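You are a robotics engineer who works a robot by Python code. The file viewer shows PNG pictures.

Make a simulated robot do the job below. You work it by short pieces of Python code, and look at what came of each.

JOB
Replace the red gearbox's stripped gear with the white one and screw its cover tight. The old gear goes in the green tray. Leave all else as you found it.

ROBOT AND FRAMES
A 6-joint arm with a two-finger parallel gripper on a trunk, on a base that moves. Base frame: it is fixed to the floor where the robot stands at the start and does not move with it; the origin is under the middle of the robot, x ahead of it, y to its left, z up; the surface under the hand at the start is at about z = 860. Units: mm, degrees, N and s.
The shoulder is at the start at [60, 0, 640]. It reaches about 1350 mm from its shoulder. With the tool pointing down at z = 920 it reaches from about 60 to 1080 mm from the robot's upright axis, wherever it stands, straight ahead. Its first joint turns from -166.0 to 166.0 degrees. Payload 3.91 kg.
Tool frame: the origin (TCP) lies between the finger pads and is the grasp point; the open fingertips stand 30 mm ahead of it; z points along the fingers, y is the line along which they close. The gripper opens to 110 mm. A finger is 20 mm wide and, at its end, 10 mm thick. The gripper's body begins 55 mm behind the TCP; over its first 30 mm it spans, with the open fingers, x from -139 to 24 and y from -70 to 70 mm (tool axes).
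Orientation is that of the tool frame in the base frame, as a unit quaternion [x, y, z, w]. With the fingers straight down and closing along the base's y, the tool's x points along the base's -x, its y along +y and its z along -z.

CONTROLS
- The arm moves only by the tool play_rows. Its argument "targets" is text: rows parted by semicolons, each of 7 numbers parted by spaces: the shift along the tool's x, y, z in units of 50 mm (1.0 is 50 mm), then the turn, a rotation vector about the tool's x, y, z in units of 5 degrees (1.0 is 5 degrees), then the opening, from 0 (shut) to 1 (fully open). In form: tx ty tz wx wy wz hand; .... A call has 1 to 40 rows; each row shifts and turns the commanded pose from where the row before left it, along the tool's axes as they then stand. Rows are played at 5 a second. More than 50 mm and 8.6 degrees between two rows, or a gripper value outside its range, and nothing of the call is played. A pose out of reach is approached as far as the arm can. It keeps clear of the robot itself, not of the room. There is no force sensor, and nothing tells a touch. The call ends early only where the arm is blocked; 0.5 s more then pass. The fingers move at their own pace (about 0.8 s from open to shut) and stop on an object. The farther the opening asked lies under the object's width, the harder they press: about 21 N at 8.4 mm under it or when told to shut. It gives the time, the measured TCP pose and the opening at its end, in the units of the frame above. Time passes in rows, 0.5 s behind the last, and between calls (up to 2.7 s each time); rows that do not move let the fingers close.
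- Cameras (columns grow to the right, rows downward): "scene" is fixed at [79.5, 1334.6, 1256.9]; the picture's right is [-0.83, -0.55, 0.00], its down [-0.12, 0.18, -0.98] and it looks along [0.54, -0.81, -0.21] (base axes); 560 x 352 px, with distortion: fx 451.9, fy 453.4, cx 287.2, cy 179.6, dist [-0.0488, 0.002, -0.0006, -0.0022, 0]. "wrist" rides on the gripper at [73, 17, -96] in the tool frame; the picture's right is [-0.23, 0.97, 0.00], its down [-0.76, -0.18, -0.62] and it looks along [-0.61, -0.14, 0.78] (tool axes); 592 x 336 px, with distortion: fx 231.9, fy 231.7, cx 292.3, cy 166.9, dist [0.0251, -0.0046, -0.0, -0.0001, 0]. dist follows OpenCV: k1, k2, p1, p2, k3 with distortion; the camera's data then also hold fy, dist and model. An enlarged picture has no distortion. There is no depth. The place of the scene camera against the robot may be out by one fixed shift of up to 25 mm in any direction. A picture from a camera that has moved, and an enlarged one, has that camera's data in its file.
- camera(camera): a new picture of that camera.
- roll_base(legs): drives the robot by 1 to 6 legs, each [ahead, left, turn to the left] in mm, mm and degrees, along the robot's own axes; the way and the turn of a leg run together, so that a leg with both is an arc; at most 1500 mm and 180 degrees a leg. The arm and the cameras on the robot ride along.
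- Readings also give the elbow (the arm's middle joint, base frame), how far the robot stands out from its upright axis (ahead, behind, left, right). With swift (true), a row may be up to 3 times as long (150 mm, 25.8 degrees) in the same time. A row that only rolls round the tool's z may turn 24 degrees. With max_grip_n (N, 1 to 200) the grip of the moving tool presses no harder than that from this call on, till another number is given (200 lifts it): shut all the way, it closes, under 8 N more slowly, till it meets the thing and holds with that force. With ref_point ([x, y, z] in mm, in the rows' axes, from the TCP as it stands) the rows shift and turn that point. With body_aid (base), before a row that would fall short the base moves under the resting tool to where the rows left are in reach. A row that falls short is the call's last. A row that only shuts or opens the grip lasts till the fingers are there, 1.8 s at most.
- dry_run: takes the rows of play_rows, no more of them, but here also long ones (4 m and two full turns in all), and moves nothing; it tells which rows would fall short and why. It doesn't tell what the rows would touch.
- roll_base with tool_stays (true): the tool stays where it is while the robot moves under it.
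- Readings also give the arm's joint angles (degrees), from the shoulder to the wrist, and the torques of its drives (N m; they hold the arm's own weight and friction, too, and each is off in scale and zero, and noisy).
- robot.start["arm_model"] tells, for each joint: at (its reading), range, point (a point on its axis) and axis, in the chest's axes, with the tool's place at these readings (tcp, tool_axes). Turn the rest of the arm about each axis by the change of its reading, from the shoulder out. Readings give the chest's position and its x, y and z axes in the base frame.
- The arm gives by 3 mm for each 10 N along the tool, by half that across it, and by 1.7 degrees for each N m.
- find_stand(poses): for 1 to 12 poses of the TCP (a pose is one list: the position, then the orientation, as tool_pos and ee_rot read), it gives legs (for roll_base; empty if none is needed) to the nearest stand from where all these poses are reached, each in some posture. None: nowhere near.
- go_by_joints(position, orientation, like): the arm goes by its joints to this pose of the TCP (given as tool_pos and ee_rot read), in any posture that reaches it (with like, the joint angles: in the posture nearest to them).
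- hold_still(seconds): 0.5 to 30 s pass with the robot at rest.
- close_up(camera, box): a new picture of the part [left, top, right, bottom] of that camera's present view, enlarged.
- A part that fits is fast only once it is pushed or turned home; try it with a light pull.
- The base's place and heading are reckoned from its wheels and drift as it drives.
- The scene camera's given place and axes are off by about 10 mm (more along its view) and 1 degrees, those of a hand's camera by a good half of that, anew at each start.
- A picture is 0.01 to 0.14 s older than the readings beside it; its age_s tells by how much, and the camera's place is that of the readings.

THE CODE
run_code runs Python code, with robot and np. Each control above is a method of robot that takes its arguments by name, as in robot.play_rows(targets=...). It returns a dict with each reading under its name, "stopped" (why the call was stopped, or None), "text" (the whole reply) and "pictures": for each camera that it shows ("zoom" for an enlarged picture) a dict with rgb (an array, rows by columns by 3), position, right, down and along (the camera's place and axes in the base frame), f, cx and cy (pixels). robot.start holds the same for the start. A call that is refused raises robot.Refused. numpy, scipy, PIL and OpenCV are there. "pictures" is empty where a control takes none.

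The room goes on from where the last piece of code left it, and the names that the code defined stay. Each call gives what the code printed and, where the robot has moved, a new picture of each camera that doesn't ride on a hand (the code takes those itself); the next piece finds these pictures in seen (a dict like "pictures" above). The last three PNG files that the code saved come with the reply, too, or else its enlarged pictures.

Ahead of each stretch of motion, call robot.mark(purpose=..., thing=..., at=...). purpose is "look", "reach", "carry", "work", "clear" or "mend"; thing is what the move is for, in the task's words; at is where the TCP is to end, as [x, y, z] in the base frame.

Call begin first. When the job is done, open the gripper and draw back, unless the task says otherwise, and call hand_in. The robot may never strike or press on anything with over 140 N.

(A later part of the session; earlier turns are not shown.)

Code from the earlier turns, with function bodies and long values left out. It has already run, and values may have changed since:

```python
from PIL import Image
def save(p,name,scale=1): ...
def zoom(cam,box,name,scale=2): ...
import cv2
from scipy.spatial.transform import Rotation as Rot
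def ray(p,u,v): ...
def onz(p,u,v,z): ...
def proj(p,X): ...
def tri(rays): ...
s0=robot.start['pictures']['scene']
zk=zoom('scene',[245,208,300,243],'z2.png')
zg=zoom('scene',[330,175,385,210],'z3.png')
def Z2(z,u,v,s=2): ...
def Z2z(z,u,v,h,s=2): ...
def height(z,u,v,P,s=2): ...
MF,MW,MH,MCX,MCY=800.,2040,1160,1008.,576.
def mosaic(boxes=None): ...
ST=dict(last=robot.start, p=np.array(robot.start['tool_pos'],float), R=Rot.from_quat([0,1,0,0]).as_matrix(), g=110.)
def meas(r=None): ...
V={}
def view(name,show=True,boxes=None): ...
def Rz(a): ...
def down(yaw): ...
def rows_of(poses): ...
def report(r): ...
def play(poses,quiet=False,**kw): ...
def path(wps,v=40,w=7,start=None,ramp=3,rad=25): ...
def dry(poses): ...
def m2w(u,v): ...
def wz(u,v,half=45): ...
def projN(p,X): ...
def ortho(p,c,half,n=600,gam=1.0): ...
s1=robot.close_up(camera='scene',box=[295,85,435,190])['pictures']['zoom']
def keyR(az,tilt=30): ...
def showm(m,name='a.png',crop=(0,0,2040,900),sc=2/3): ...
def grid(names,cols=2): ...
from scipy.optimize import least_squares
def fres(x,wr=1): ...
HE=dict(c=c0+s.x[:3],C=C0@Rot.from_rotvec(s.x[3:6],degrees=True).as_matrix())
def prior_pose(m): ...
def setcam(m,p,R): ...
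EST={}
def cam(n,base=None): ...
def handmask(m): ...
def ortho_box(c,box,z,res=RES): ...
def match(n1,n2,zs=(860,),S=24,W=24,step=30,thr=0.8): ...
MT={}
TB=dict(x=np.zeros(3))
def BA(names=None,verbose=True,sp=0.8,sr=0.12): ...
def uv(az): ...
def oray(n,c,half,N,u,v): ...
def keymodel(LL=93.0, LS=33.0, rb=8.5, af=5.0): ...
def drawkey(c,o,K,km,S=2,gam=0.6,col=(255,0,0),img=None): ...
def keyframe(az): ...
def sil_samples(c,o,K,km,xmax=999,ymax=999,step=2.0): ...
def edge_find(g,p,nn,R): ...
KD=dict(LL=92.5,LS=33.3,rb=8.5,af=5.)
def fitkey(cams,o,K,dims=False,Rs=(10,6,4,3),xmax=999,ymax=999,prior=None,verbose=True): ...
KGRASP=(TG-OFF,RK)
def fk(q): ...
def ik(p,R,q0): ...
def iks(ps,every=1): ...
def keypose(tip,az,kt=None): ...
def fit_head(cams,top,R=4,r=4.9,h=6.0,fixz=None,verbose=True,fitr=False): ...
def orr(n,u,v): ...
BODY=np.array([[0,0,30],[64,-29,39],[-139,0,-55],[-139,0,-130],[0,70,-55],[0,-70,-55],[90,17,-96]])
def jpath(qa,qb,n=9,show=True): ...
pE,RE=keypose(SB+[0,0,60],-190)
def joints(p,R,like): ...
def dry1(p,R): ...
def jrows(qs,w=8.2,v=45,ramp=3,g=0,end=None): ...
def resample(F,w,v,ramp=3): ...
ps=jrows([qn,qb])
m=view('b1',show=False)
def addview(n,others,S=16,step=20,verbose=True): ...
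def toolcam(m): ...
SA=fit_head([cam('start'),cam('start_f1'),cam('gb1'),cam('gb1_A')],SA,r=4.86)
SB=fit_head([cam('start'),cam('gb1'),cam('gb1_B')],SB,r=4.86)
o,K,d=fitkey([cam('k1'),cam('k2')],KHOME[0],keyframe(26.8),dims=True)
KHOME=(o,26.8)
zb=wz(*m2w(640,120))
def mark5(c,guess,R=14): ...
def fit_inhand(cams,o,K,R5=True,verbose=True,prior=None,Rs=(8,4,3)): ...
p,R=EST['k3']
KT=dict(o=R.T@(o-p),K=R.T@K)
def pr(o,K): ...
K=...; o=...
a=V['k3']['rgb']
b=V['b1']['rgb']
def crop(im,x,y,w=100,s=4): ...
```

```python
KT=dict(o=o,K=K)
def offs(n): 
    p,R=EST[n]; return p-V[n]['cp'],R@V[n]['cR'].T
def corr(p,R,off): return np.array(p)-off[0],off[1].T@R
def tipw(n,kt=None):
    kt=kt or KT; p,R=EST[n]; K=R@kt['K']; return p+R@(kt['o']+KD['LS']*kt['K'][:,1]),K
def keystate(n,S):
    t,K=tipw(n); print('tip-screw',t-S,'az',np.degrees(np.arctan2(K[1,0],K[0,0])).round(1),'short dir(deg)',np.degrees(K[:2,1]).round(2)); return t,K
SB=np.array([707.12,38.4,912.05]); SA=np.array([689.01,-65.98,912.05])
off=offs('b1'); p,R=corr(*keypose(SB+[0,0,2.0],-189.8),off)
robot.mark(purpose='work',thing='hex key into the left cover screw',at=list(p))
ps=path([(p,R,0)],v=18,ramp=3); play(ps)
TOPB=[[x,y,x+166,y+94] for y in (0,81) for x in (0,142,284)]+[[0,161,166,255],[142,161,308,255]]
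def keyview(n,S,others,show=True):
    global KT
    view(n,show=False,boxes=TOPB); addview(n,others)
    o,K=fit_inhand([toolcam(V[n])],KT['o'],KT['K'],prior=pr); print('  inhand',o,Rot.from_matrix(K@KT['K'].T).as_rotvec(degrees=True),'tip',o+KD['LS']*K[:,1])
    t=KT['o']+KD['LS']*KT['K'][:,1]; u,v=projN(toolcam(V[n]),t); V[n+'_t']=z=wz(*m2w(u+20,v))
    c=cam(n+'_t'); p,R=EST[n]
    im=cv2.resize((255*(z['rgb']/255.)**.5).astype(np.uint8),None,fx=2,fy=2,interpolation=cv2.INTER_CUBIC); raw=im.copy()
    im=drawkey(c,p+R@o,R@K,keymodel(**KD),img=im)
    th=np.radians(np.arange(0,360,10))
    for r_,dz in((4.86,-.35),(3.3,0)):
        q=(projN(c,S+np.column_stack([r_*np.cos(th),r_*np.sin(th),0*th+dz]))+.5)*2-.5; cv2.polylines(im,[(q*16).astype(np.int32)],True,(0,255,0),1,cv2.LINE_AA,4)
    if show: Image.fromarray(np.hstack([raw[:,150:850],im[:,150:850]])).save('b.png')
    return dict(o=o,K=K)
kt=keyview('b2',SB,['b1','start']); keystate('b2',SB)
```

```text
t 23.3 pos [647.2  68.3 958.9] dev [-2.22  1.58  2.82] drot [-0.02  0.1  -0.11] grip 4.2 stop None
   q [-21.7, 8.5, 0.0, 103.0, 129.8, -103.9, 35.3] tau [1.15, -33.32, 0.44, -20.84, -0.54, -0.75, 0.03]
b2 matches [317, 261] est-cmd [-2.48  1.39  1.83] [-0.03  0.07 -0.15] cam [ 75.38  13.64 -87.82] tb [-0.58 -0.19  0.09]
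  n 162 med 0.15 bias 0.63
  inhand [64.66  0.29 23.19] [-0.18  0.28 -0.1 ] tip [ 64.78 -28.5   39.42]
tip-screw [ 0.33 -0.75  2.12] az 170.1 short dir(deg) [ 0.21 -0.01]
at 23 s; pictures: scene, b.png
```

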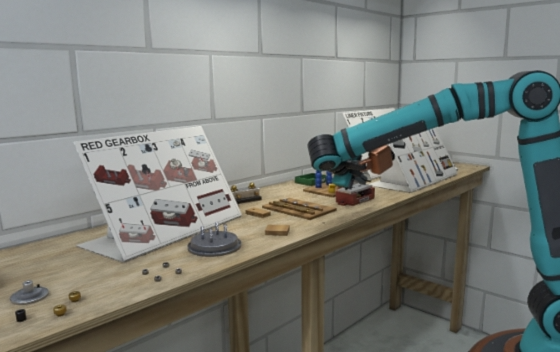

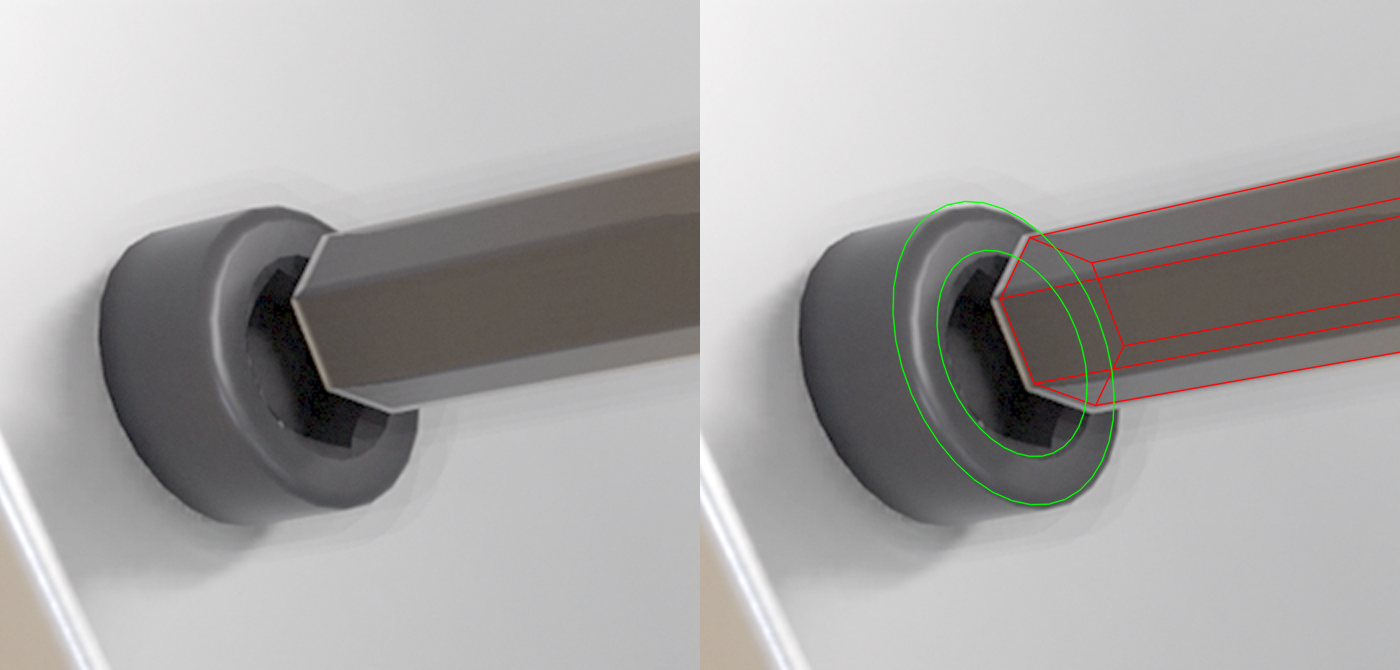

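```python
SA=fit_head([cam('start'),cam('start_f1'),cam('gb1'),cam('gb1_A')],SA,r=4.86)
SB=fit_head([cam('start'),cam('gb1'),cam('gb1_B'),cam('b1'),cam('b1_B')],SB,r=4.86)
S2=fit_head([cam('b2_t')],SB,r=4.86,fixz=SB[2])
S3=fit_head([cam('b2_t'),cam('gb1_B')],SB,r=4.86)
keystate('b2',SB); keystate('b2',S2)
o,K,d=fitkey([cam('k1'),cam('k2')],KHOME[0],keyframe(26.8),dims=True); print(o); KHOME=(o,26.8)
def plane_hit(p,R,uv):
    x=TB['x']; o=p+R@HE['c']; d=np.column_stack([(uv[:,0]-MCX)/MF,(uv[:,1]-MCY)/MF,np.ones(len(uv))])@(R@HE['C']).T
    n=np.array([-x[1]*1e-3,-x[2]*1e-3,1]); t=((np.array([700,0,860+x[0]])-o)@n)/(d@n); return o+d*t[:,None]
def addview(n,others,S=16,step=20,verbose=True):
    """locate one new view against the known ones, which stay fixed"""
    W=[];U=[]; EST.pop(n,None)
    for o_ in others:
        MT[o_,n]=v=match(o_,n,zs=(860+TB['x'][0],),S=S,thr=0.7,step=step)
        if len(v): W.append(plane_hit(*EST[o_],np.array([x[0] for x in v]))); U.append(np.array([x[1] for x in v]))
    p0,R0=prior_pose(V[n]); m=V[n]
    if not W: print('NO MATCHES'); return
    W=np.vstack(W);U=np.vstack(U)
    def pose(x): return p0+x[:3],Rot.from_rotvec(x[3:],degrees=True).as_matrix()@R0
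    def res(x):
        e=(plane_hit(*pose(x),U)-W)[:,:2]/0.12; nn=np.linalg.norm(e,axis=1)
        e=e*(np.sqrt(np.log1p(nn**2))/np.maximum(nn,1e-9))[:,None]*min(1,np.sqrt(150/len(nn)))
        return np.r_[e.ravel(),x[:3]/0.8,x[3:]/0.12]
    x0=np.zeros(6); x0[:2]=-np.median((plane_hit(p0,R0,U)-W)[:,:2],0)
    s=least_squares(res,x0); EST[n]=p,R=pose(s.x)
    if verbose: print(n,'n',len(U),'med',np.median(np.linalg.norm(plane_hit(p,R,U)-W,axis=1)).round(2),'est-cmd',p-m['cp'],Rot.from_matrix(R@m['cR'].T).as_rotvec(degrees=True))
```

```text
head [688.85 -65.86 912.17] r 4.86 n 234 med 0.1
head [706.92  38.48 912.34] r 4.86 n 290 med 0.15
head [707.    38.59 912.34] r 4.86 n 49 med 0.16
head [706.97  38.53 912.25] r 4.86 n 108 med 0.1
tip-screw [ 0.53 -0.83  1.84] az 170.1 short dir(deg) [ 0.21 -0.01]
tip-screw [ 0.45 -0.95  1.84] az 170.1 short dir(deg) [ 0.21 -0.01]
n 251 med 0.15 sd [0.01 0.02 0.04 0.1  0.04 0.02 0.03 0.03 0.08 0.01]
[709.38 395.81 876.19]
at 23 s; pictures: none, as the robot has not moved
```

```python
SB=np.array([706.96,38.53,912.28]); SA=np.array([688.87,-65.84,912.25])
p,R=ST['p'].copy(),ST['R'].copy(); d=np.array([-0.48,0.98,0])
ps=[(p+d*0.7+[0,0,-0.4],R,0),(p+d+[0,0,-0.9],R,0)]+[(p+d+[0,0,-z],R,0) for z in(1.6,2.5,3.4,4.3,5.1)]
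robot.mark(purpose='work',thing='hex key into the left cover screw',at=list(ps[-1][0]))
play(ps)
kt=keyview('b3',SB,['b2','b1']); keystate('b3',SB)
```

```text
t 25.1 pos [645.8  69.8 953.7] dev [-3.14  2.1   2.72] drot [-0.2  -0.1  -0.25] grip 4.2 stop None
   q [-21.9, 8.7, 0.0, 103.3, 129.8, -103.8, 35.8] tau [0.99, -33.65, 0.03, -20.69, -0.51, -0.33, 0.1]
b3 n 627 med 0.07 est-cmd [-2.6   1.87  2.2 ] [-0.21 -0.01 -0.25]
  n 157 med 0.12 bias 0.59
  inhand [64.67  0.46 23.32] [-1.23  0.08  0.03] tip [ 64.8  -28.03  40.07]
tip-screw [-0.11  0.33 -2.65] az 170.0 short dir(deg) [ 0.3  -0.19]
at 25 s; pictures: scene, b.png
```

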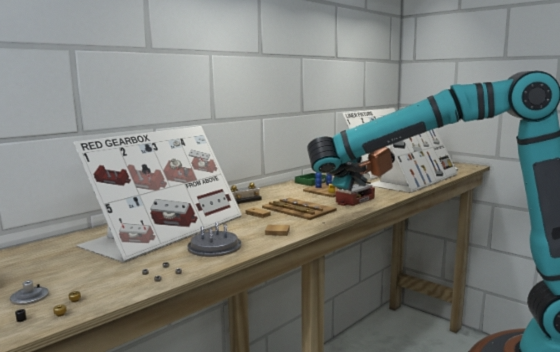

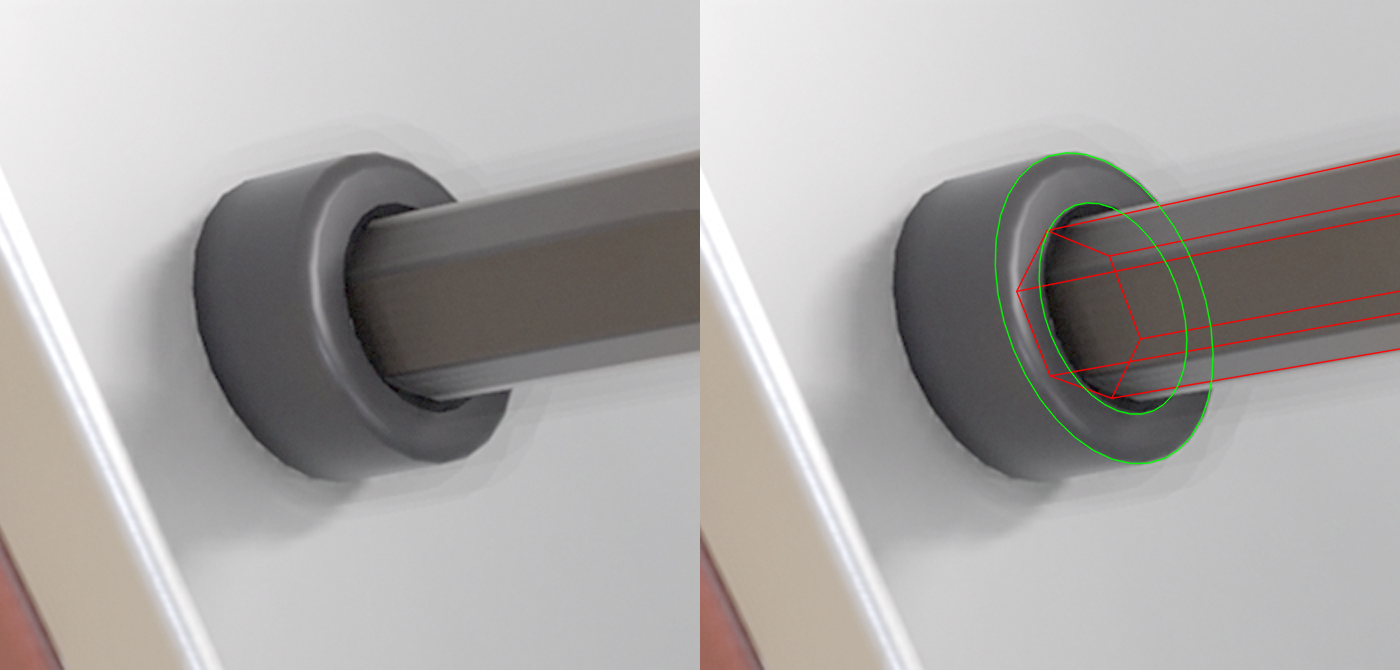

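```python
def swing(axis,ang,dz=0,step=3.0,g=0,ramp=2):
    p,R=ST['p'].copy(),ST['R'].copy(); c=np.array([axis[0],axis[1],0.]); n=1
    while True:
        k=np.arange(1,n+1); sp=np.minimum(1,np.minimum(k,n+1-k)/ramp)
        if sp.sum()*step>=abs(ang): break
        n+=1
    return [(c+Rz(ang*f)@(p-c)+[0,0,dz*f],Rz(ang*f)@R,g) for f in np.cumsum(sp)/sp.sum()]
def fullstate(n,S,kt):
    p,R=EST[n]; K=R@kt['K']; t=p+R@(kt['o']+KD['LS']*kt['K'][:,1]); m=V[n]; Kc=m['cR']@KT['K']
    print('  key az',np.degrees(np.arctan2(K[1,0],K[0,0])).round(1),'cmd az',np.degrees(np.arctan2(Kc[1,0],Kc[0,0])).round(1),'tip-screw',t-S,'short tilt',np.degrees(K[:2,1]).round(1))
    e=p-m['cp']; a=Kc[:,0]; print('  offset along a/f/z',np.array([e@a,e@np.cross([0,0,1],a),e[2]]))
AX=SB-np.array([-2.55,1.6,0])
robot.mark(purpose='work',thing='loosen the left cover screw with the hex key',at=list(swing(AX,70)[-1][0]))
p,R=ST['p'].copy(),ST['R'].copy()
ps=swing(AX,16,dz=0,step=2.5); ps=[(p+[0,0,-0.9],R,0)]+[(a+[0,0,-1.0],b,c) for a,b,c in ps]
play(ps)
kt=keyview('b4',SB,['b3','b1']); fullstate('b4',SB,kt)
```

```text
t 28.0 pos [640.   51.6 952.6] dev [-2.8   1.79  2.62] drot [-0.19 -0.04 -0.22] grip 4.2 stop None
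   q [-22.4, 3.4, 0.0, 109.9, 122.7, -91.4, 28.3] tau [0.91, -27.03, -0.3, -19.81, -0.49, 0.02, 0.01]
b4 n 459 med 0.08 est-cmd [-2.68  1.63  2.17] [-0.18 -0.04 -0.14]
  n 157 med 0.31 bias 0.66
  inhand [64.64  0.39 24.01] [-1.59 -0.07 -0.  ] tip [ 64.71 -27.99  40.94]
  key az -174.0 cmd az -173.8 tip-screw [ 0.05 -1.85 -4.35] short tilt [ 0.5 -1.7]
  offset along a/f/z [ 2.47 -1.92  2.17]
at 28 s; pictures: scene, b.png
```

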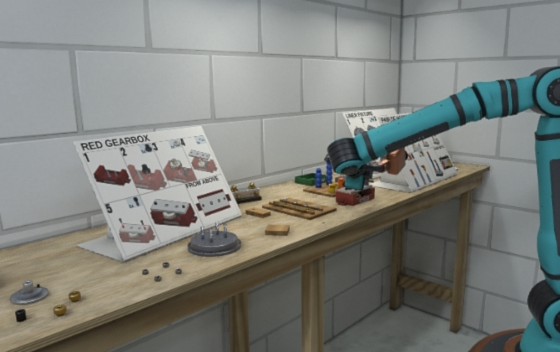

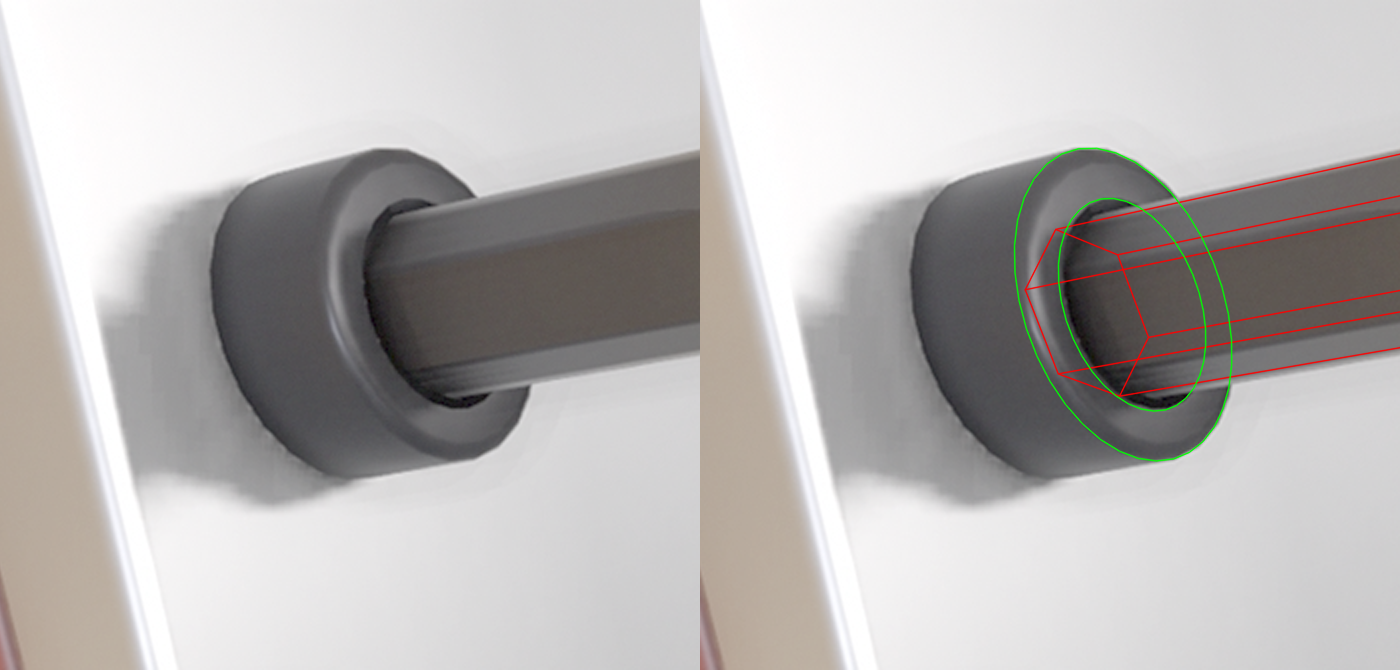

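```python
def keyview2(n,S,others,show=True):
    """key seated in the socket: its tip is hidden and on the screw's axis"""
    view(n,show=False,boxes=TOPB); addview(n,others); p,R=EST[n]
    def pr2(o,K):
        t=p+R@(o+(KD['LS']-2)*K[:,1]); return np.r_[pr(o,K),(t-S)[:2]*3]
    c=toolcam(V[n]); c['ymax']=24
    o,K=fit_inhand([c],KT['o'],KT['K'],prior=pr2); print('  inhand',o,Rot.from_matrix(K@KT['K'].T).as_rotvec(degrees=True),'tip',o+KD['LS']*K[:,1])
    t=KT['o']+KD['LS']*KT['K'][:,1]; u,v=projN(c,t); V[n+'_t']=z=wz(*m2w(u+20,v))
    im=cv2.resize((255*(z['rgb']/255.)**.5).astype(np.uint8),None,fx=2,fy=2,interpolation=cv2.INTER_CUBIC)
    w=drawkey(toolcam(V[n]),KT['o'],KT['K'],keymodel(**KD),S=1)[:670,550:1200]
    if show: Image.fromarray(np.hstack([im[:670,150:850],w])).save('b.png')
    kt=dict(o=o,K=K); fullstate(n,S,kt); return kt
play(swing(AX,24,step=3))
kt=keyview2('b5',SB,['b4','b1'])
```

```text
t 30.2 pos [641.   23.6 952.3] dev [-2.33  2.03  2.32] drot [ 0.09 -0.15 -0.28] grip 4.2 stop None
   q [-20.1, -4.4, 0.0, 118.4, 113.9, -70.1, 17.4] tau [1.26, -18.67, -0.32, -20.28, -0.39, -0.04, -0.06]
b5 n 387 med 0.08 est-cmd [-3.01  1.99  2.08] [-0.06 -0.09 -0.31]
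  n 137 med 0.11 bias 0.7
  inhand [64.67  0.76 23.39] [0.44 0.19 0.37] tip [ 65.  -28.2  39.3]
  key az -150.1 cmd az -149.8 tip-screw [-0.02  0.08 -3.82] short tilt [0.4 0.7]
  offset along a/f/z [ 1.59 -3.23  2.08]
at 30 s; pictures: scene, b.png
```

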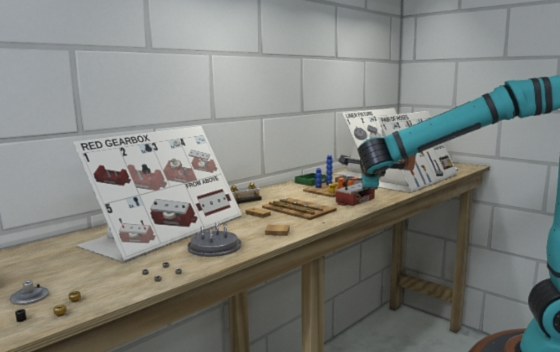

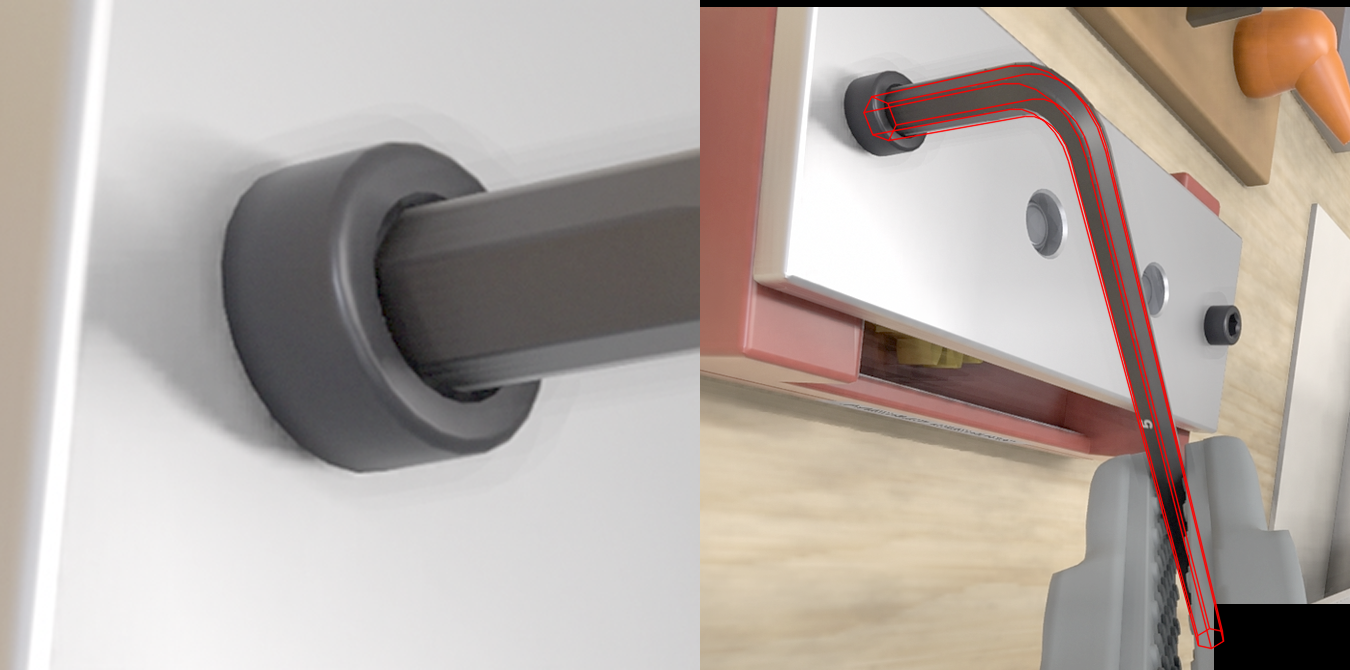

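```python
ps=swing(AX,33,step=4)
ps+=swing(AX,0,step=1)[:0]
p1,R1,_=ps[-1]
off=offs('b2')
pA,RA=corr(*keypose(SA+[0,0,2.2],-189.8),off)
up=[(p1+[0,0,z],R1,0) for z in(1.5,4.5)]
rest=path([(p1+[0,0,20],R1,0),(pA+[0,0,16],RA,0),(pA,RA,0)],v=20,w=7,start=up[-1],ramp=3,rad=12)
for p,R,g in rest: print((p+R@(KT['o']+33*KT['K'][:,1])).round(0),end='')
print(); dry(ps+up+rest)
play(ps+up)
view('b6',show=False,boxes=TOPB); addview('b6',['b5','gb1'])
z=V['b6_B']=wz(*m2w(*projN(cam('b6'),SB)))
Image.fromarray(np.hstack([ortho(cam('b6_B'),SB,8,gam=0.5),cv2.resize((255*(z['rgb']/255)**.5).astype(np.uint8),None,fx=600/335,fy=600/335)[:600,200:900]])).save('a.png')
```

```text
[709.  37. 918.][710.  35. 926.][712.  27. 927.][714.  17. 927.][715.   8. 927.][714.  -2. 927.][713. -13. 928.][711. -23. 928.][708. -34. 928.][704. -45. 928.][699. -55. 928.][693. -65. 928.][691. -67. 919.][691. -67. 913.]
26 every row is in reach
t 33.0 pos [660.3  -9.4 956.1] dev [-2.07  2.6   1.62] drot [ 0.21 -0.09 -0.35] grip 4.2 stop None
   q [-9.1, -12.1, 0.0, 125.0, 109.0, -32.6, -2.6] tau [1.78, -13.23, -0.1, -22.68, -0.62, 0.27, 0.13]
b6 n 107 med 0.1 est-cmd [-3.25  1.1   1.64] [ 0.07  0.08 -0.34]
at 33 s; pictures: scene, a.png
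```

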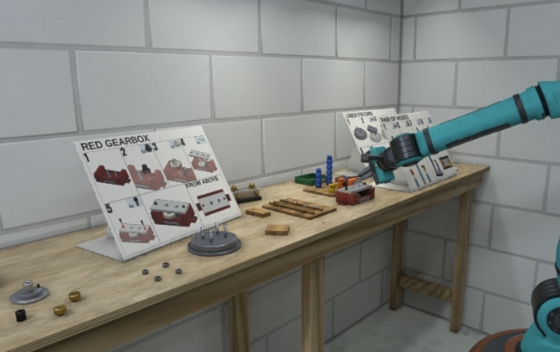

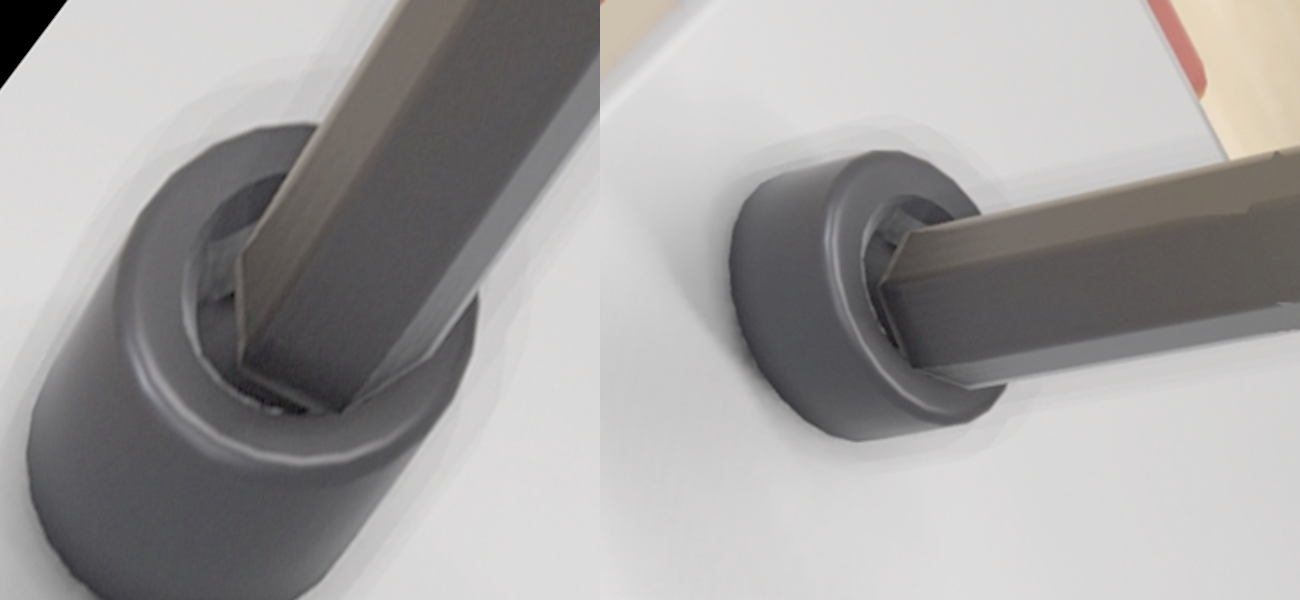

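```python
robot.mark(purpose='carry',thing='hex key to the right cover screw',at=list(pA))
play(rest)
kt=keyview('a1',SA,['b2','start','b4']); keystate('a1',SA)
S2=fit_head([cam('a1_t')],SA,r=4.86,fixz=SA[2]); print(tipw('a1',kt)[0]-S2,tipw('a1')[0]-S2)
```

```text
t 36.3 pos [626.6 -35.4 959.1] dev [-4.35  1.49  2.51] drot [-0.01  0.1  -0.09] grip 4.2 stop None
   q [-13.4, 3.9, 0.0, 108.5, 125.9, -97.3, 30.8] tau [1.28, -28.81, 0.34, -21.5, -0.69, -0.47, 0.11]
a1 n 453 med 0.1 est-cmd [-3.57  2.39  2.39] [ 0.04  0.14 -0.09]
  n 163 med 0.13 bias 0.71
  inhand [64.65  0.34 23.13] [-0.78  0.04 -0.08] tip [ 64.72 -28.28  39.66]
tip-screw [-1.11  1.12  2.66] az 170.3 short dir(deg) [-0.06  0.07]
head [688.82 -66.02 912.25] r 4.86 n 50 med 0.28
[-1.18  0.49  2.39] [-1.06  1.3   2.66]
at 36 s; pictures: scene, b.png
```

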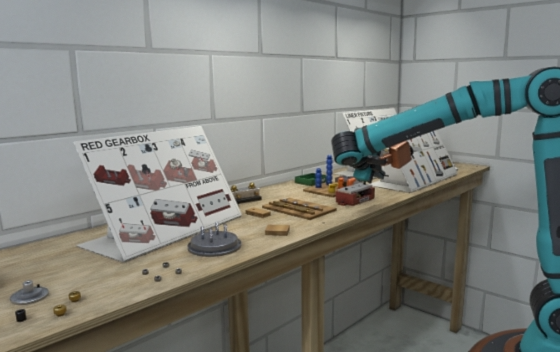

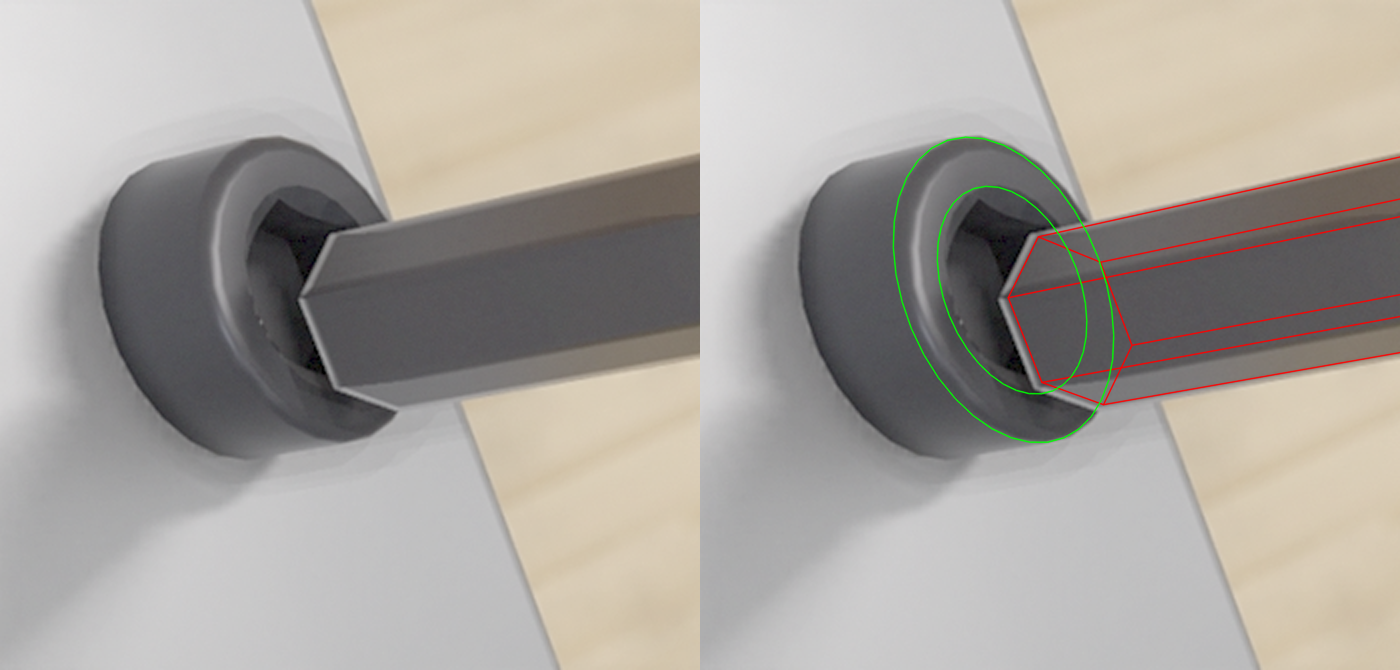

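```python
def insert(d,h,depth=3.7):
    p,R=ST['p'].copy(),ST['R'].copy(); d=np.array([d[0],d[1],0.])
    zs=np.linspace(h-0.9,h+depth,6)
    return [(p+d*0.7+[0,0,-(h-1.2)*0.4],R,0),(p+d+[0,0,-(h-1.2)*0.8],R,0)]+[(p+d+[0,0,-z],R,0) for z in zs]
ps=insert([1.13,-0.9],2.5)
robot.mark(purpose='work',thing='hex key into the right cover screw',at=list(ps[-1][0]))
play(ps)
kt=keyview2('a2',SA,['a1','start'])
```

```text
t 38.3 pos [628.8 -34.5 953.7] dev [-3.28  3.29  3.31] drot [-0.16  0.17  0.01] grip 4.2 stop None
   q [-13.3, 4.2, 0.0, 108.8, 125.9, -96.8, 31.1] tau [1.44, -29.5, -0.22, -20.51, -0.95, -0.17, 0.1]
a2 n 524 med 0.1 est-cmd [-3.63  1.91  2.45] [ 0.01  0.22 -0.05]
  n 138 med 0.08 bias 0.82
  inhand [64.64  0.45 22.9 ] [0.91 0.47 0.04] tip [ 64.89 -28.64  38.57]
  key az 170.7 cmd az 170.4 tip-screw [ 0.15  0.02 -3.6 ] short tilt [0.3 0.9]
  offset along a/f/z [ 3.9  -1.27  2.45]
at 38 s; pictures: scene, b.png
```

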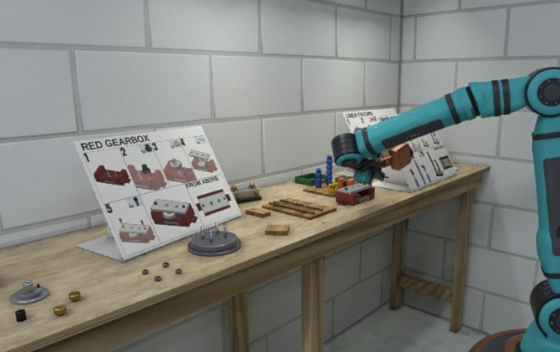

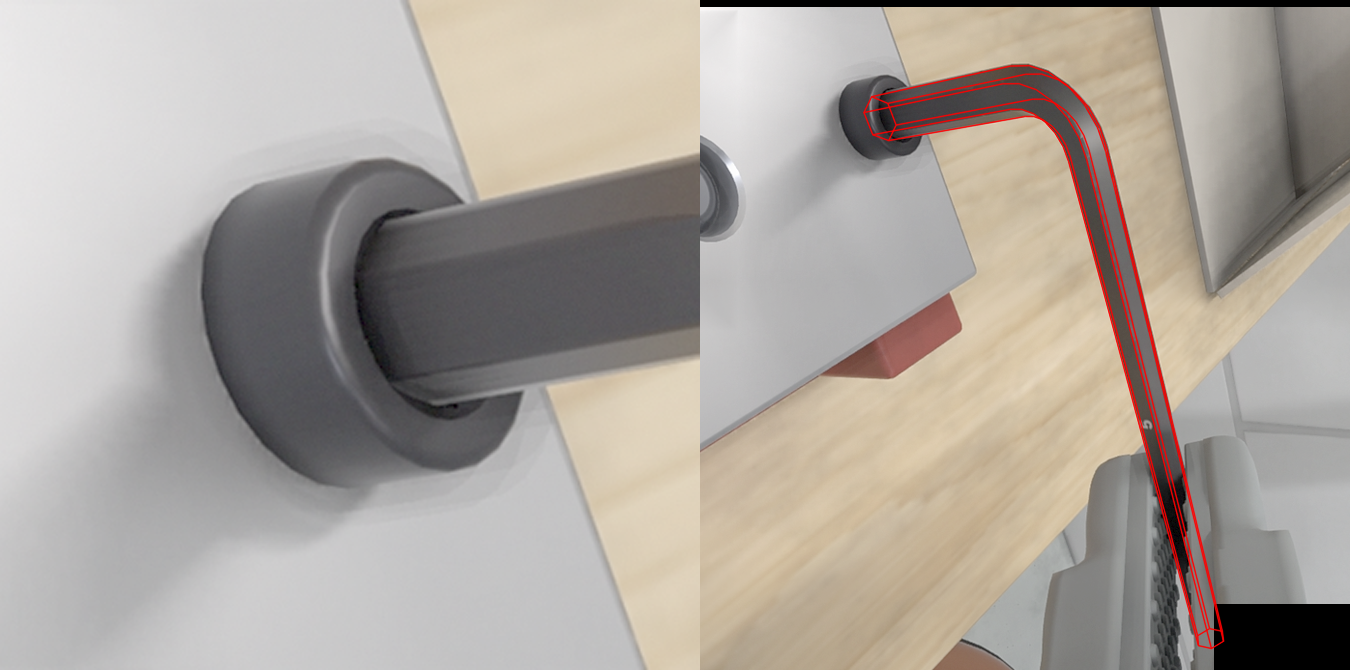

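```python
AX=SA-np.array([-3.7,1.9,0])
robot.mark(purpose='work',thing='loosen the right cover screw with the hex key',at=list(swing(AX,65)[-1][0]))
play(swing(AX,9,step=2.5))
kt=keyview2('a3',SA,['a2','start'])
```

```text
t 39.6 pos [623.5 -45.8 953.6] dev [-4.64  1.82  3.21] drot [ 0.06  0.07 -0.29] grip 4.2 stop None
   q [-13.3, 1.2, 0.0, 112.2, 122.2, -89.8, 27.0] tau [-0.08, -26.19, 0.65, -22.17, -0.99, 0.14, 0.03]
a3 n 473 med 0.09 est-cmd [-3.6   2.22  2.59] [ 0.11  0.16 -0.26]
  n 138 med 0.09 bias 0.83
  inhand [64.63  0.33 22.95] [ 0.57  0.43 -0.08] tip [ 64.81 -28.67  38.81]
  key az 179.5 cmd az 179.4 tip-screw [ 0.07  0.02 -3.58] short tilt [0.1 0.7]
  offset along a/f/z [ 3.62 -2.18  2.59]
at 40 s; pictures: scene, b.png
```

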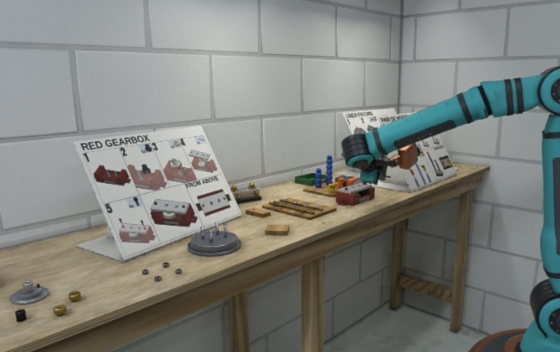

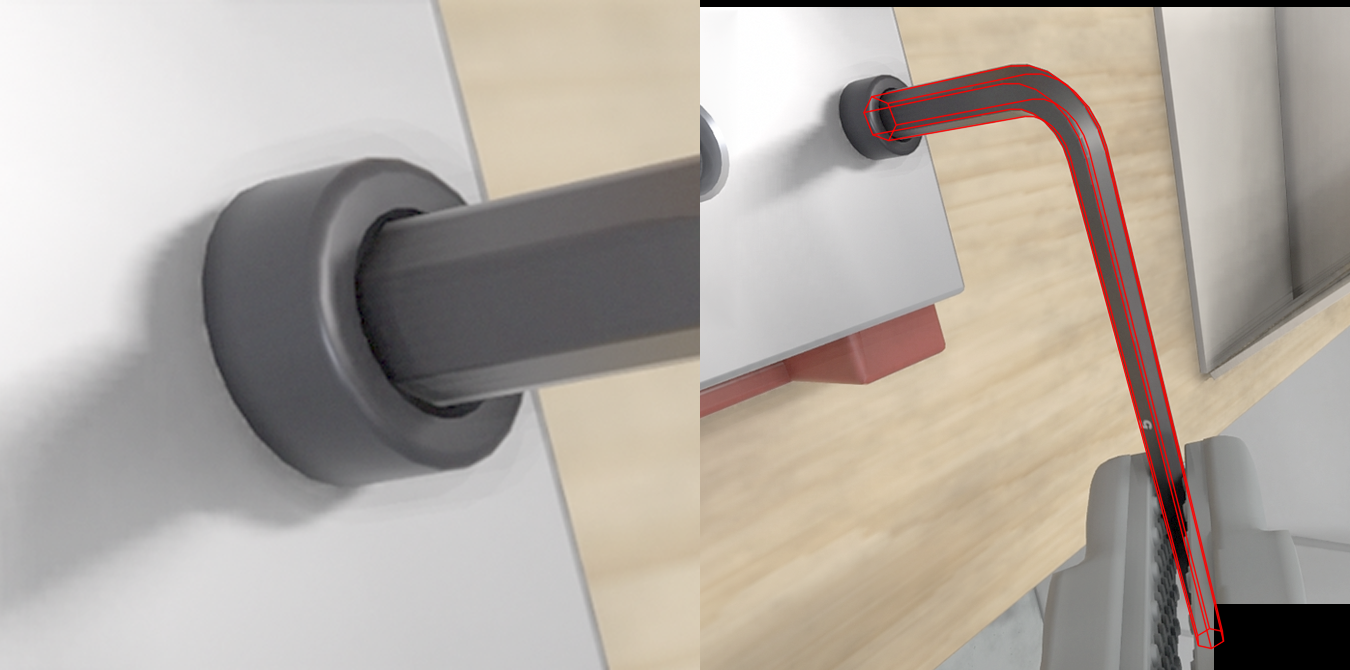

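```python
m=V['gb1']
for nm,(u,v),(su,sv) in [('hose short',(935,831),(295+247/8,85+560/8))]:
    print(nm,tri([ray(cam('gb1'),u,v),ray(s0,su,sv)]))
print('tall hose',tri([ray(cam('start'),797/2*800/231.9-292.3*800/231.9+MCX,(476/2-166.9)*800/231.7+MCY),ray(s0,295+319/8,85+472/8)]))
ps=swing(AX,58,step=4.5); p1,R1,_=ps[-1]
up=[(p1+[0,0,z],R1,0) for z in(2,7)]
q1,_=ik(p1+[0,0,7],R1,[0,-12,0,125,112,-30,-5]); q2,_=ik(p1+[0,10,60],R1,q1); print(q1,q2)
pK,RK_=KGRASP
q4,_=ik(pK+[0,0,60],RK_,[-38,22,0,76,-29,88,14]); q5,_=ik(pK+[0,0,6],RK_,q4)
q3=np.array([-22,5,0,95,35,35,8.])
def jrows2(qs,start,endpose,w=8.2,v=45,ramp=3,g=0,sm=30):
    L=[max(np.linalg.norm(fk(a)[0]-fk(b)[0])/v,np.abs(a-b).max()/w,1) for a,b in zip(qs[:-1],qs[1:])]
    Q=np.vstack([np.linspace(a,b,int(20*l),endpoint=False) for a,b,l in zip(qs[:-1],qs[1:],L)]+[qs[-1][None]])
    from scipy.ndimage import uniform_filter1d
    Q=np.vstack([np.repeat(Q[:1],sm,0),Q,np.repeat(Q[-1:],sm,0)]); Q=uniform_filter1d(Q,sm,axis=0,mode='nearest')
    F=[fk(q)[:2] for q in Q]; n=len(F); out=[]
    d0=start[0]-F[0][0]; r0=Rot.from_matrix(start[1]@F[0][1].T).as_rotvec(); d1=endpose[0]-F[-1][0]; r1=Rot.from_matrix(endpose[1]@F[-1][1].T).as_rotvec()
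    for i,(p,R) in enumerate(F):
        f=i/(n-1); out.append((p+d0*(1-f)+d1*f,Rot.from_rotvec(r0*(1-f)+r1*f).as_matrix()@R,g))
    return resample(out,w,v,ramp)
back=jrows2([q1,q2,q3,q4,q5],up[-1],(pK+[0,0,6],RK_))
for p,R,g in back:
    Bp=BODY@R.T+p; print(p.round(0),'tip',Bp[1].round(0),'orange',Bp[2].round(0),'minz',Bp[:,2].min().round(0))
print(len(ps),len(back)); dry(ps[3::4]+up+back)
```

```text
hose short (array([831.08, -56.49, 989.53]), [12.87, 12.87])
tall hose (array([ 837.63, -148.14, 1003.6 ]), [27.43, 27.43])
[  2.07 -13.2    0.   126.12 109.95 -27.91  -6.45] [  0.75 -14.67   0.   121.59 119.08 -31.54 -16.44]
[ 642. -109.  972.] tip [693. -66. 927.] orange [ 527. -201.  999.] minz 927.0
[ 646. -102.  999.] tip [697. -58. 955.] orange [ 532. -195. 1026.] minz 955.0
[ 669.  -80. 1029.] tip [717. -33. 985.] orange [ 562. -181. 1055.] minz 985.0
[ 696.  -51. 1048.] tip [ 741.   -2. 1004.] orange [ 600. -163. 1075.] minz 1003.0
[ 720.  -19. 1065.] tip [ 761.   33. 1020.] orange [ 638. -140. 1093.] minz 1016.0
[ 741.   17. 1079.] tip [ 777.   72. 1033.] orange [ 673. -113. 1111.] minz 1028.0
[ 759.   55. 1091.] tip [ 789.  112. 1043.] orange [ 707.  -80. 1128.] minz 1038.0
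[ 772.   95. 1099.] tip [ 796.  153. 1048.] orange [ 737.  -44. 1143.] minz 1046.0
[ 782.  135. 1104.] tip [ 798.  193. 1050.] orange [ 764.   -4. 1155.] minz 1050.0
[ 788.  175. 1105.] tip [ 796.  231. 1048.] orange [ 788.   38. 1164.] minz 1048.0
[ 790.  214. 1103.] tip [ 791.  267. 1042.] orange [ 808.   82. 1170.] minz 1042.0
[ 789.  251. 1097.] tip [ 783.  299. 1033.] orange [ 824.  127. 1173.] minz 1033.0
[ 786.  285. 1088.] tip [ 773.  327. 1021.] orange [ 836.  172. 1172.] minz 1021.0
[ 781.  316. 1077.] tip [ 761.  351. 1007.] orange [ 845.  216. 1168.] minz 1007.0
[ 774.  343. 1064.] tip [749. 369. 992.] orange [ 851.  259. 1161.] minz 992.0
[ 769.  365. 1049.] tip [739. 380. 976.] orange [ 856.  298. 1150.] minz 976.0
[ 765.  382. 1032.] tip [732. 387. 959.] orange [ 861.  333. 1136.] minz 959.0
[ 762.  395. 1015.] tip [727. 390. 943.] orange [ 864.  366. 1120.] minz 943.0
[760. 405. 999.] tip [723. 389. 929.] orange [ 866.  395. 1103.] minz 929.0
[758. 413. 984.] tip [720. 386. 918.] orange [ 868.  421. 1085.] minz 918.0
[757. 418. 971.] tip [719. 381. 911.] orange [ 869.  444. 1067.] minz 911.0
[757. 421. 961.] tip [719. 376. 907.] orange [ 870.  464. 1050.] minz 907.0
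[758. 424. 954.] tip [721. 371. 907.] orange [ 871.  481. 1035.] minz 907.0
[760. 426. 951.] tip [723. 366. 912.] orange [ 872.  495. 1021.] minz 912.0
[762. 429. 950.] tip [725. 364. 920.] orange [ 873.  508. 1011.] minz 920.0
[763. 433. 944.] tip [726. 365. 923.] orange [875. 519. 994.] minz 918.0
[764. 434. 915.] tip [727. 366. 896.] orange [875. 522. 963.] minz 889.0
[763. 434. 901.] tip [726. 365. 881.] orange [875. 521. 948.] minz 875.0
14 28
33 every row is in reach
at 40 s; pictures: scene
```

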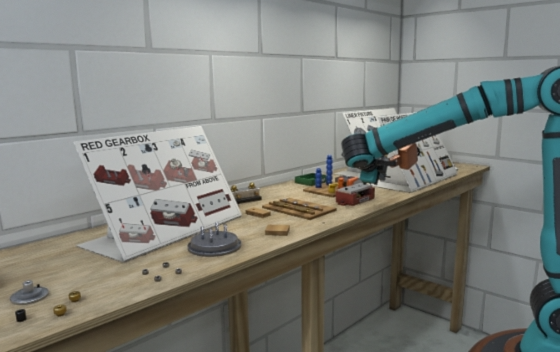

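```python
play(ps+up[:1],quiet=True)
robot.mark(purpose='carry',thing='hex key back to its block',at=list(pK))
play(up[1:]+back)
view('k4',show=False); addview('k4',['k2','k3'])
o,K=fit_inhand([toolcam(V['k4'])],KT['o'],KT['K'],prior=pr); p,R=EST['k4']; print(o,p+R@o-KHOME[0],R@K)
showm(V['k4'])
```

```text
t 51.0 pos [762.1 438.  902.9] dev [-1.32  3.85  2.35] drot [-0.05  0.02  0.14] grip 4.2 stop None
   q [-39.0, 25.0, 0.0, 77.3, -29.4, 85.0, 16.7] tau [2.26, -51.73, 0.55, -21.74, -0.27, 0.26, 0.32]
k4 n 708 med 0.07 est-cmd [-1.62  2.63  2.84] [-0.04  0.06  0.08]
  n 161 med 0.18 bias 0.38
[63.76  0.38 22.15] [0.38 2.54 7.91] [[ 0.89  0.45  0.  ]
 [ 0.45 -0.89 -0.02]
 [-0.    0.02 -1.  ]]
at 51 s; pictures: scene, a.png
```

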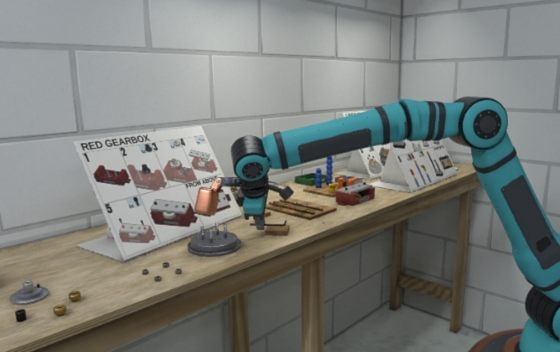

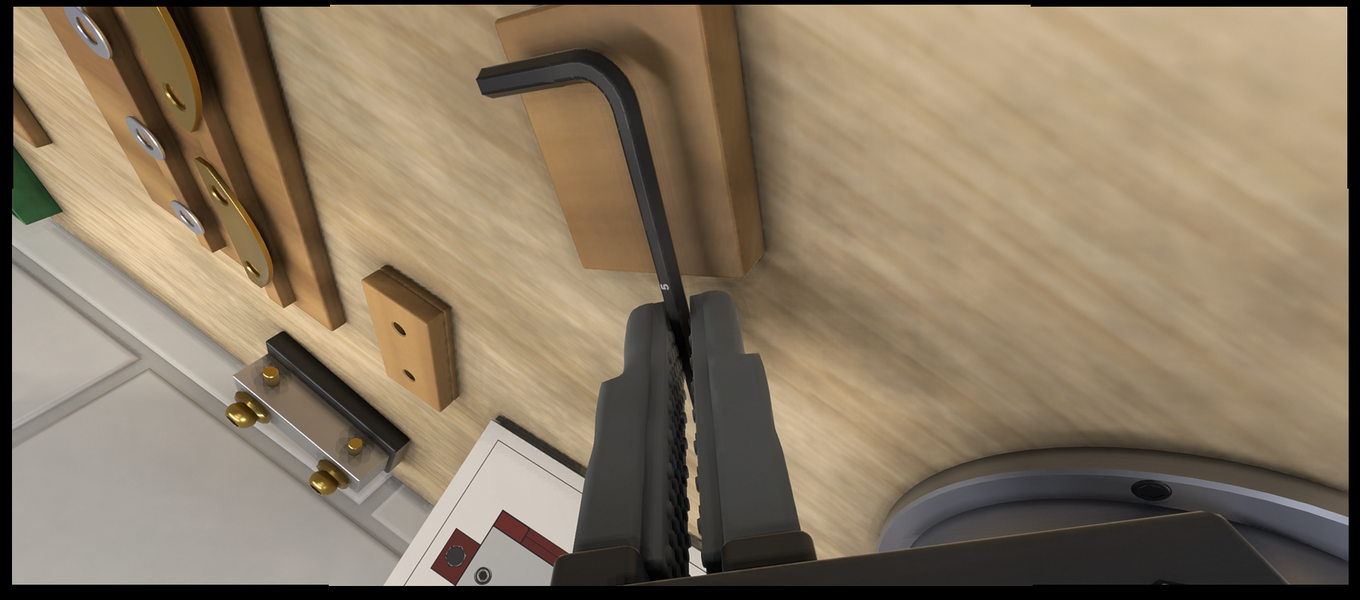

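```python
# scene calibration from known points (zoom pixels at 2x)
SP=[(zg,332,261,SB),(zg,699,152,SA),(zg,470,252,[700.6,-0.05,906.3]),(zg,602,212,[693.85,-37.8,906.3]),(zg,422,332,[683.9,52.8,906.0]),
    (zk,124,380,KHOME[0]+92*uv(26.8)),(zk,838,322,KHOME[0]+33*uv(26.8-90)),(zk,858,459,None)]
hold=[]
for a,b in(((1966,489),(427*1.5,303*1.5)),((1907,570),(434*1.5,348*1.5))):
    X,e=tri([ray(cam('gb1'),*a),ray(cam('k2'),*b)]); print('holder hole',X,e); hold.append(X)
SP=SP[:-1]+[(zk,358,69,hold[0]),(zk,182,30,hold[1])]
Cs=np.column_stack([s0['right'],s0['down'],s0['along']])
def scam(z,x=None):
    x=SC if x is None else x; C=Rot.from_rotvec(x[3:],degrees=True).as_matrix()@Cs
    return dict(z,position=np.array(s0['position'])+x[:3],right=C[:,0],down=C[:,1],along=C[:,2])
def res(x): return np.r_[np.concatenate([projN(scam(z,x),X)-[(u+.5)/2-.5,(v+.5)/2-.5] for z,u,v,X in SP])/1.0,x[:3]/20,x[3:]/1]
s=least_squares(res,np.zeros(6)); SC=s.x; print(SC,s.fun)
def sray(z,u,v,s=2): return ray(scam(z),(u+.5)/s-.5,(v+.5)/s-.5)
print('short hose top',tri([ray(cam('gb1'),935,831),sray(s1,246,560)]))
b=onz(cam('start'),(766/2-292.3)*800/231.9+MCX,(408/2-166.9)*800/231.7+MCY,875); print('tall base',b)
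o_,d_=sray(s1,319,470); t=((b-o_)[:2]@d_[:2])/(d_[:2]@d_[:2]); print('tall top',o_+t*d_)
# board's left edge: plane from the start view, cut by scene rays
o1,d1=ray(cam('start'),(652/2-292.3)*800/231.9+MCX,(90/2-166.9)*800/231.7+MCY); _,d2=ray(cam('start'),(698/2-292.3)*800/231.9+MCX,(488/2-166.9)*800/231.7+MCY); n_=np.cross(d1,d2)
for u,v in((642,214),(750,455),(858,695)):
    o_,d_=sray(s1,u,v); X=o_+d_*((o1-o_)@n_)/(d_@n_); print('board edge',X,'dist to A',np.linalg.norm((X-SA)[:2]))
print('board corner',onz(cam('b1'),700*1.5,128*1.5,860),onz(cam('start'),(652/2-292.3)*800/231.9+MCX,(90/2-166.9)*800/231.7+MCY,863))
```

```text
holder hole [859.21 294.31 873.11] [0.19, 0.19]
holder hole [895.19 290.8  873.16] [0.34, 0.34]
[-9.26  5.89 -1.44  0.26 -0.52 -0.04] [ 0.11 -0.95  0.05 -0.24 -0.22  0.37  0.28  0.78 -0.26 -0.1   0.04 -0.04  0.1   0.14 -0.22  0.43  0.12 -0.39 -0.46  0.29 -0.07  0.26 -0.52 -0.04]
short hose top (array([879.67, -78.78, 939.29]), [0.6, 0.6])
tall base [ 868.98 -142.12  875.  ]
tall top [ 868.38 -142.45  981.16]
board edge [ 717.7  -235.24 1123.73] dist to A 171.8344945604626
board edge [ 645.63 -223.16  996.22] dist to A 163.15187756397768
board edge [ 575.47 -211.44  872.54] dist to A 184.54717140213958
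board corner [ 568.11 -215.84  860.  ] [ 569.43 -210.52  863.  ]
at 51 s; pictures: none, as the robot has not moved
```

```python
p,R=ST['p'].copy(),ST['R'].copy(); pd=p+[-0.3,-2.2,-7.6]
robot.mark(purpose='carry',thing='hex key back to its block',at=list(pd))
play([(p+(pd-p)*f,R,0) for f in(0.35,0.7,0.9,1.0,1.0)]+[(pd,R,11)]*2)
OFFV=(np.array([-2.5,2.0,2.2]),np.eye(3))
hov=np.array([SB[0],SB[1],952])-OFFV[0]
robot.mark(purpose='reach',thing='left cover screw',at=list(hov))
ps=path([(pd-14*R[:,2],R,11),(pd-60*R[:,2]+[0,-10,20],keyR(15,22),14),([735,220,1010],down(-70),18),(hov+[0,10,25],down(-150),18),(hov,down(-164),18)],v=30,w=8,rad=25)
iks(ps,4); dry(ps); play(ps)
view('c1',show=False); addview('c1',['gb1','b1','b2','start'],S=20); showm(V['c1'])
```

```text
t 53.0 pos [761.  434.6 895.6] dev [-2.12  2.65  2.65] drot [-0.04  0.1  -0.48] grip 11.5 stop None
   q [-38.8, 25.1, 0.0, 78.1, -29.4, 84.5, 17.3] tau [-0.05, -53.57, 0.67, -22.57, -0.35, 0.33, 0.31]
0 [761. 436. 901.] [-39.  26.   0.  77. -29.  85.  17.] dq 1.0 wrist [ 715.  528. 1079.] 
4 [748. 420. 971.] [-36.  24.   0.  70. -18.  94.  32.] dq 6.0 wrist [ 736.  488. 1164.] 
8 [743. 339. 987.] [-29.  19.   0.  76. -10.  92.  55.] dq 6.0 wrist [ 747.  382. 1187.] 
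12 [ 737.  258. 1003.] [-22.  14.   0.  81.  -3.  88.  78.] dq 6.0 wrist [ 742.  271. 1207.] 
16 [ 730.  184. 1003.] [-15.  10.   0.  86.   0.  84. 102.] dq 6.0 wrist [ 730.  184. 1208.] 
20 [720. 117. 989.] [-10.   7.   0.  90.   0.  82. 128.] dq 6.0 wrist [ 720.  117. 1194.] 
24 [710.  51. 974.] [ -4.   6.   0.  94.   0.  80. 153.] dq 6.0 wrist [ 710.   51. 1179.] 
27 [709.  37. 950.] [ -3.   6.   0.  96.   0.  78. 167.] dq 2.0 wrist [ 709.   37. 1155.] 
28 every row is in reach
t 59.8 pos [705.8  40.7 953.1] dev [-3.66  4.17  3.3 ] drot [ 0.1   0.13 -0.26] grip 17.3 stop None
   q [-3.5, 5.2, 0.0, 96.5, 0.0, 78.3, 167.6] tau [0.28, -31.16, -0.68, -22.35, 0.18, 0.31, 0.2]
c1 n 893 med 0.07 est-cmd [-2.65  2.71  2.55] [ 0.03  0.14 -0.13]
at 60 s; pictures: scene, a.png
```

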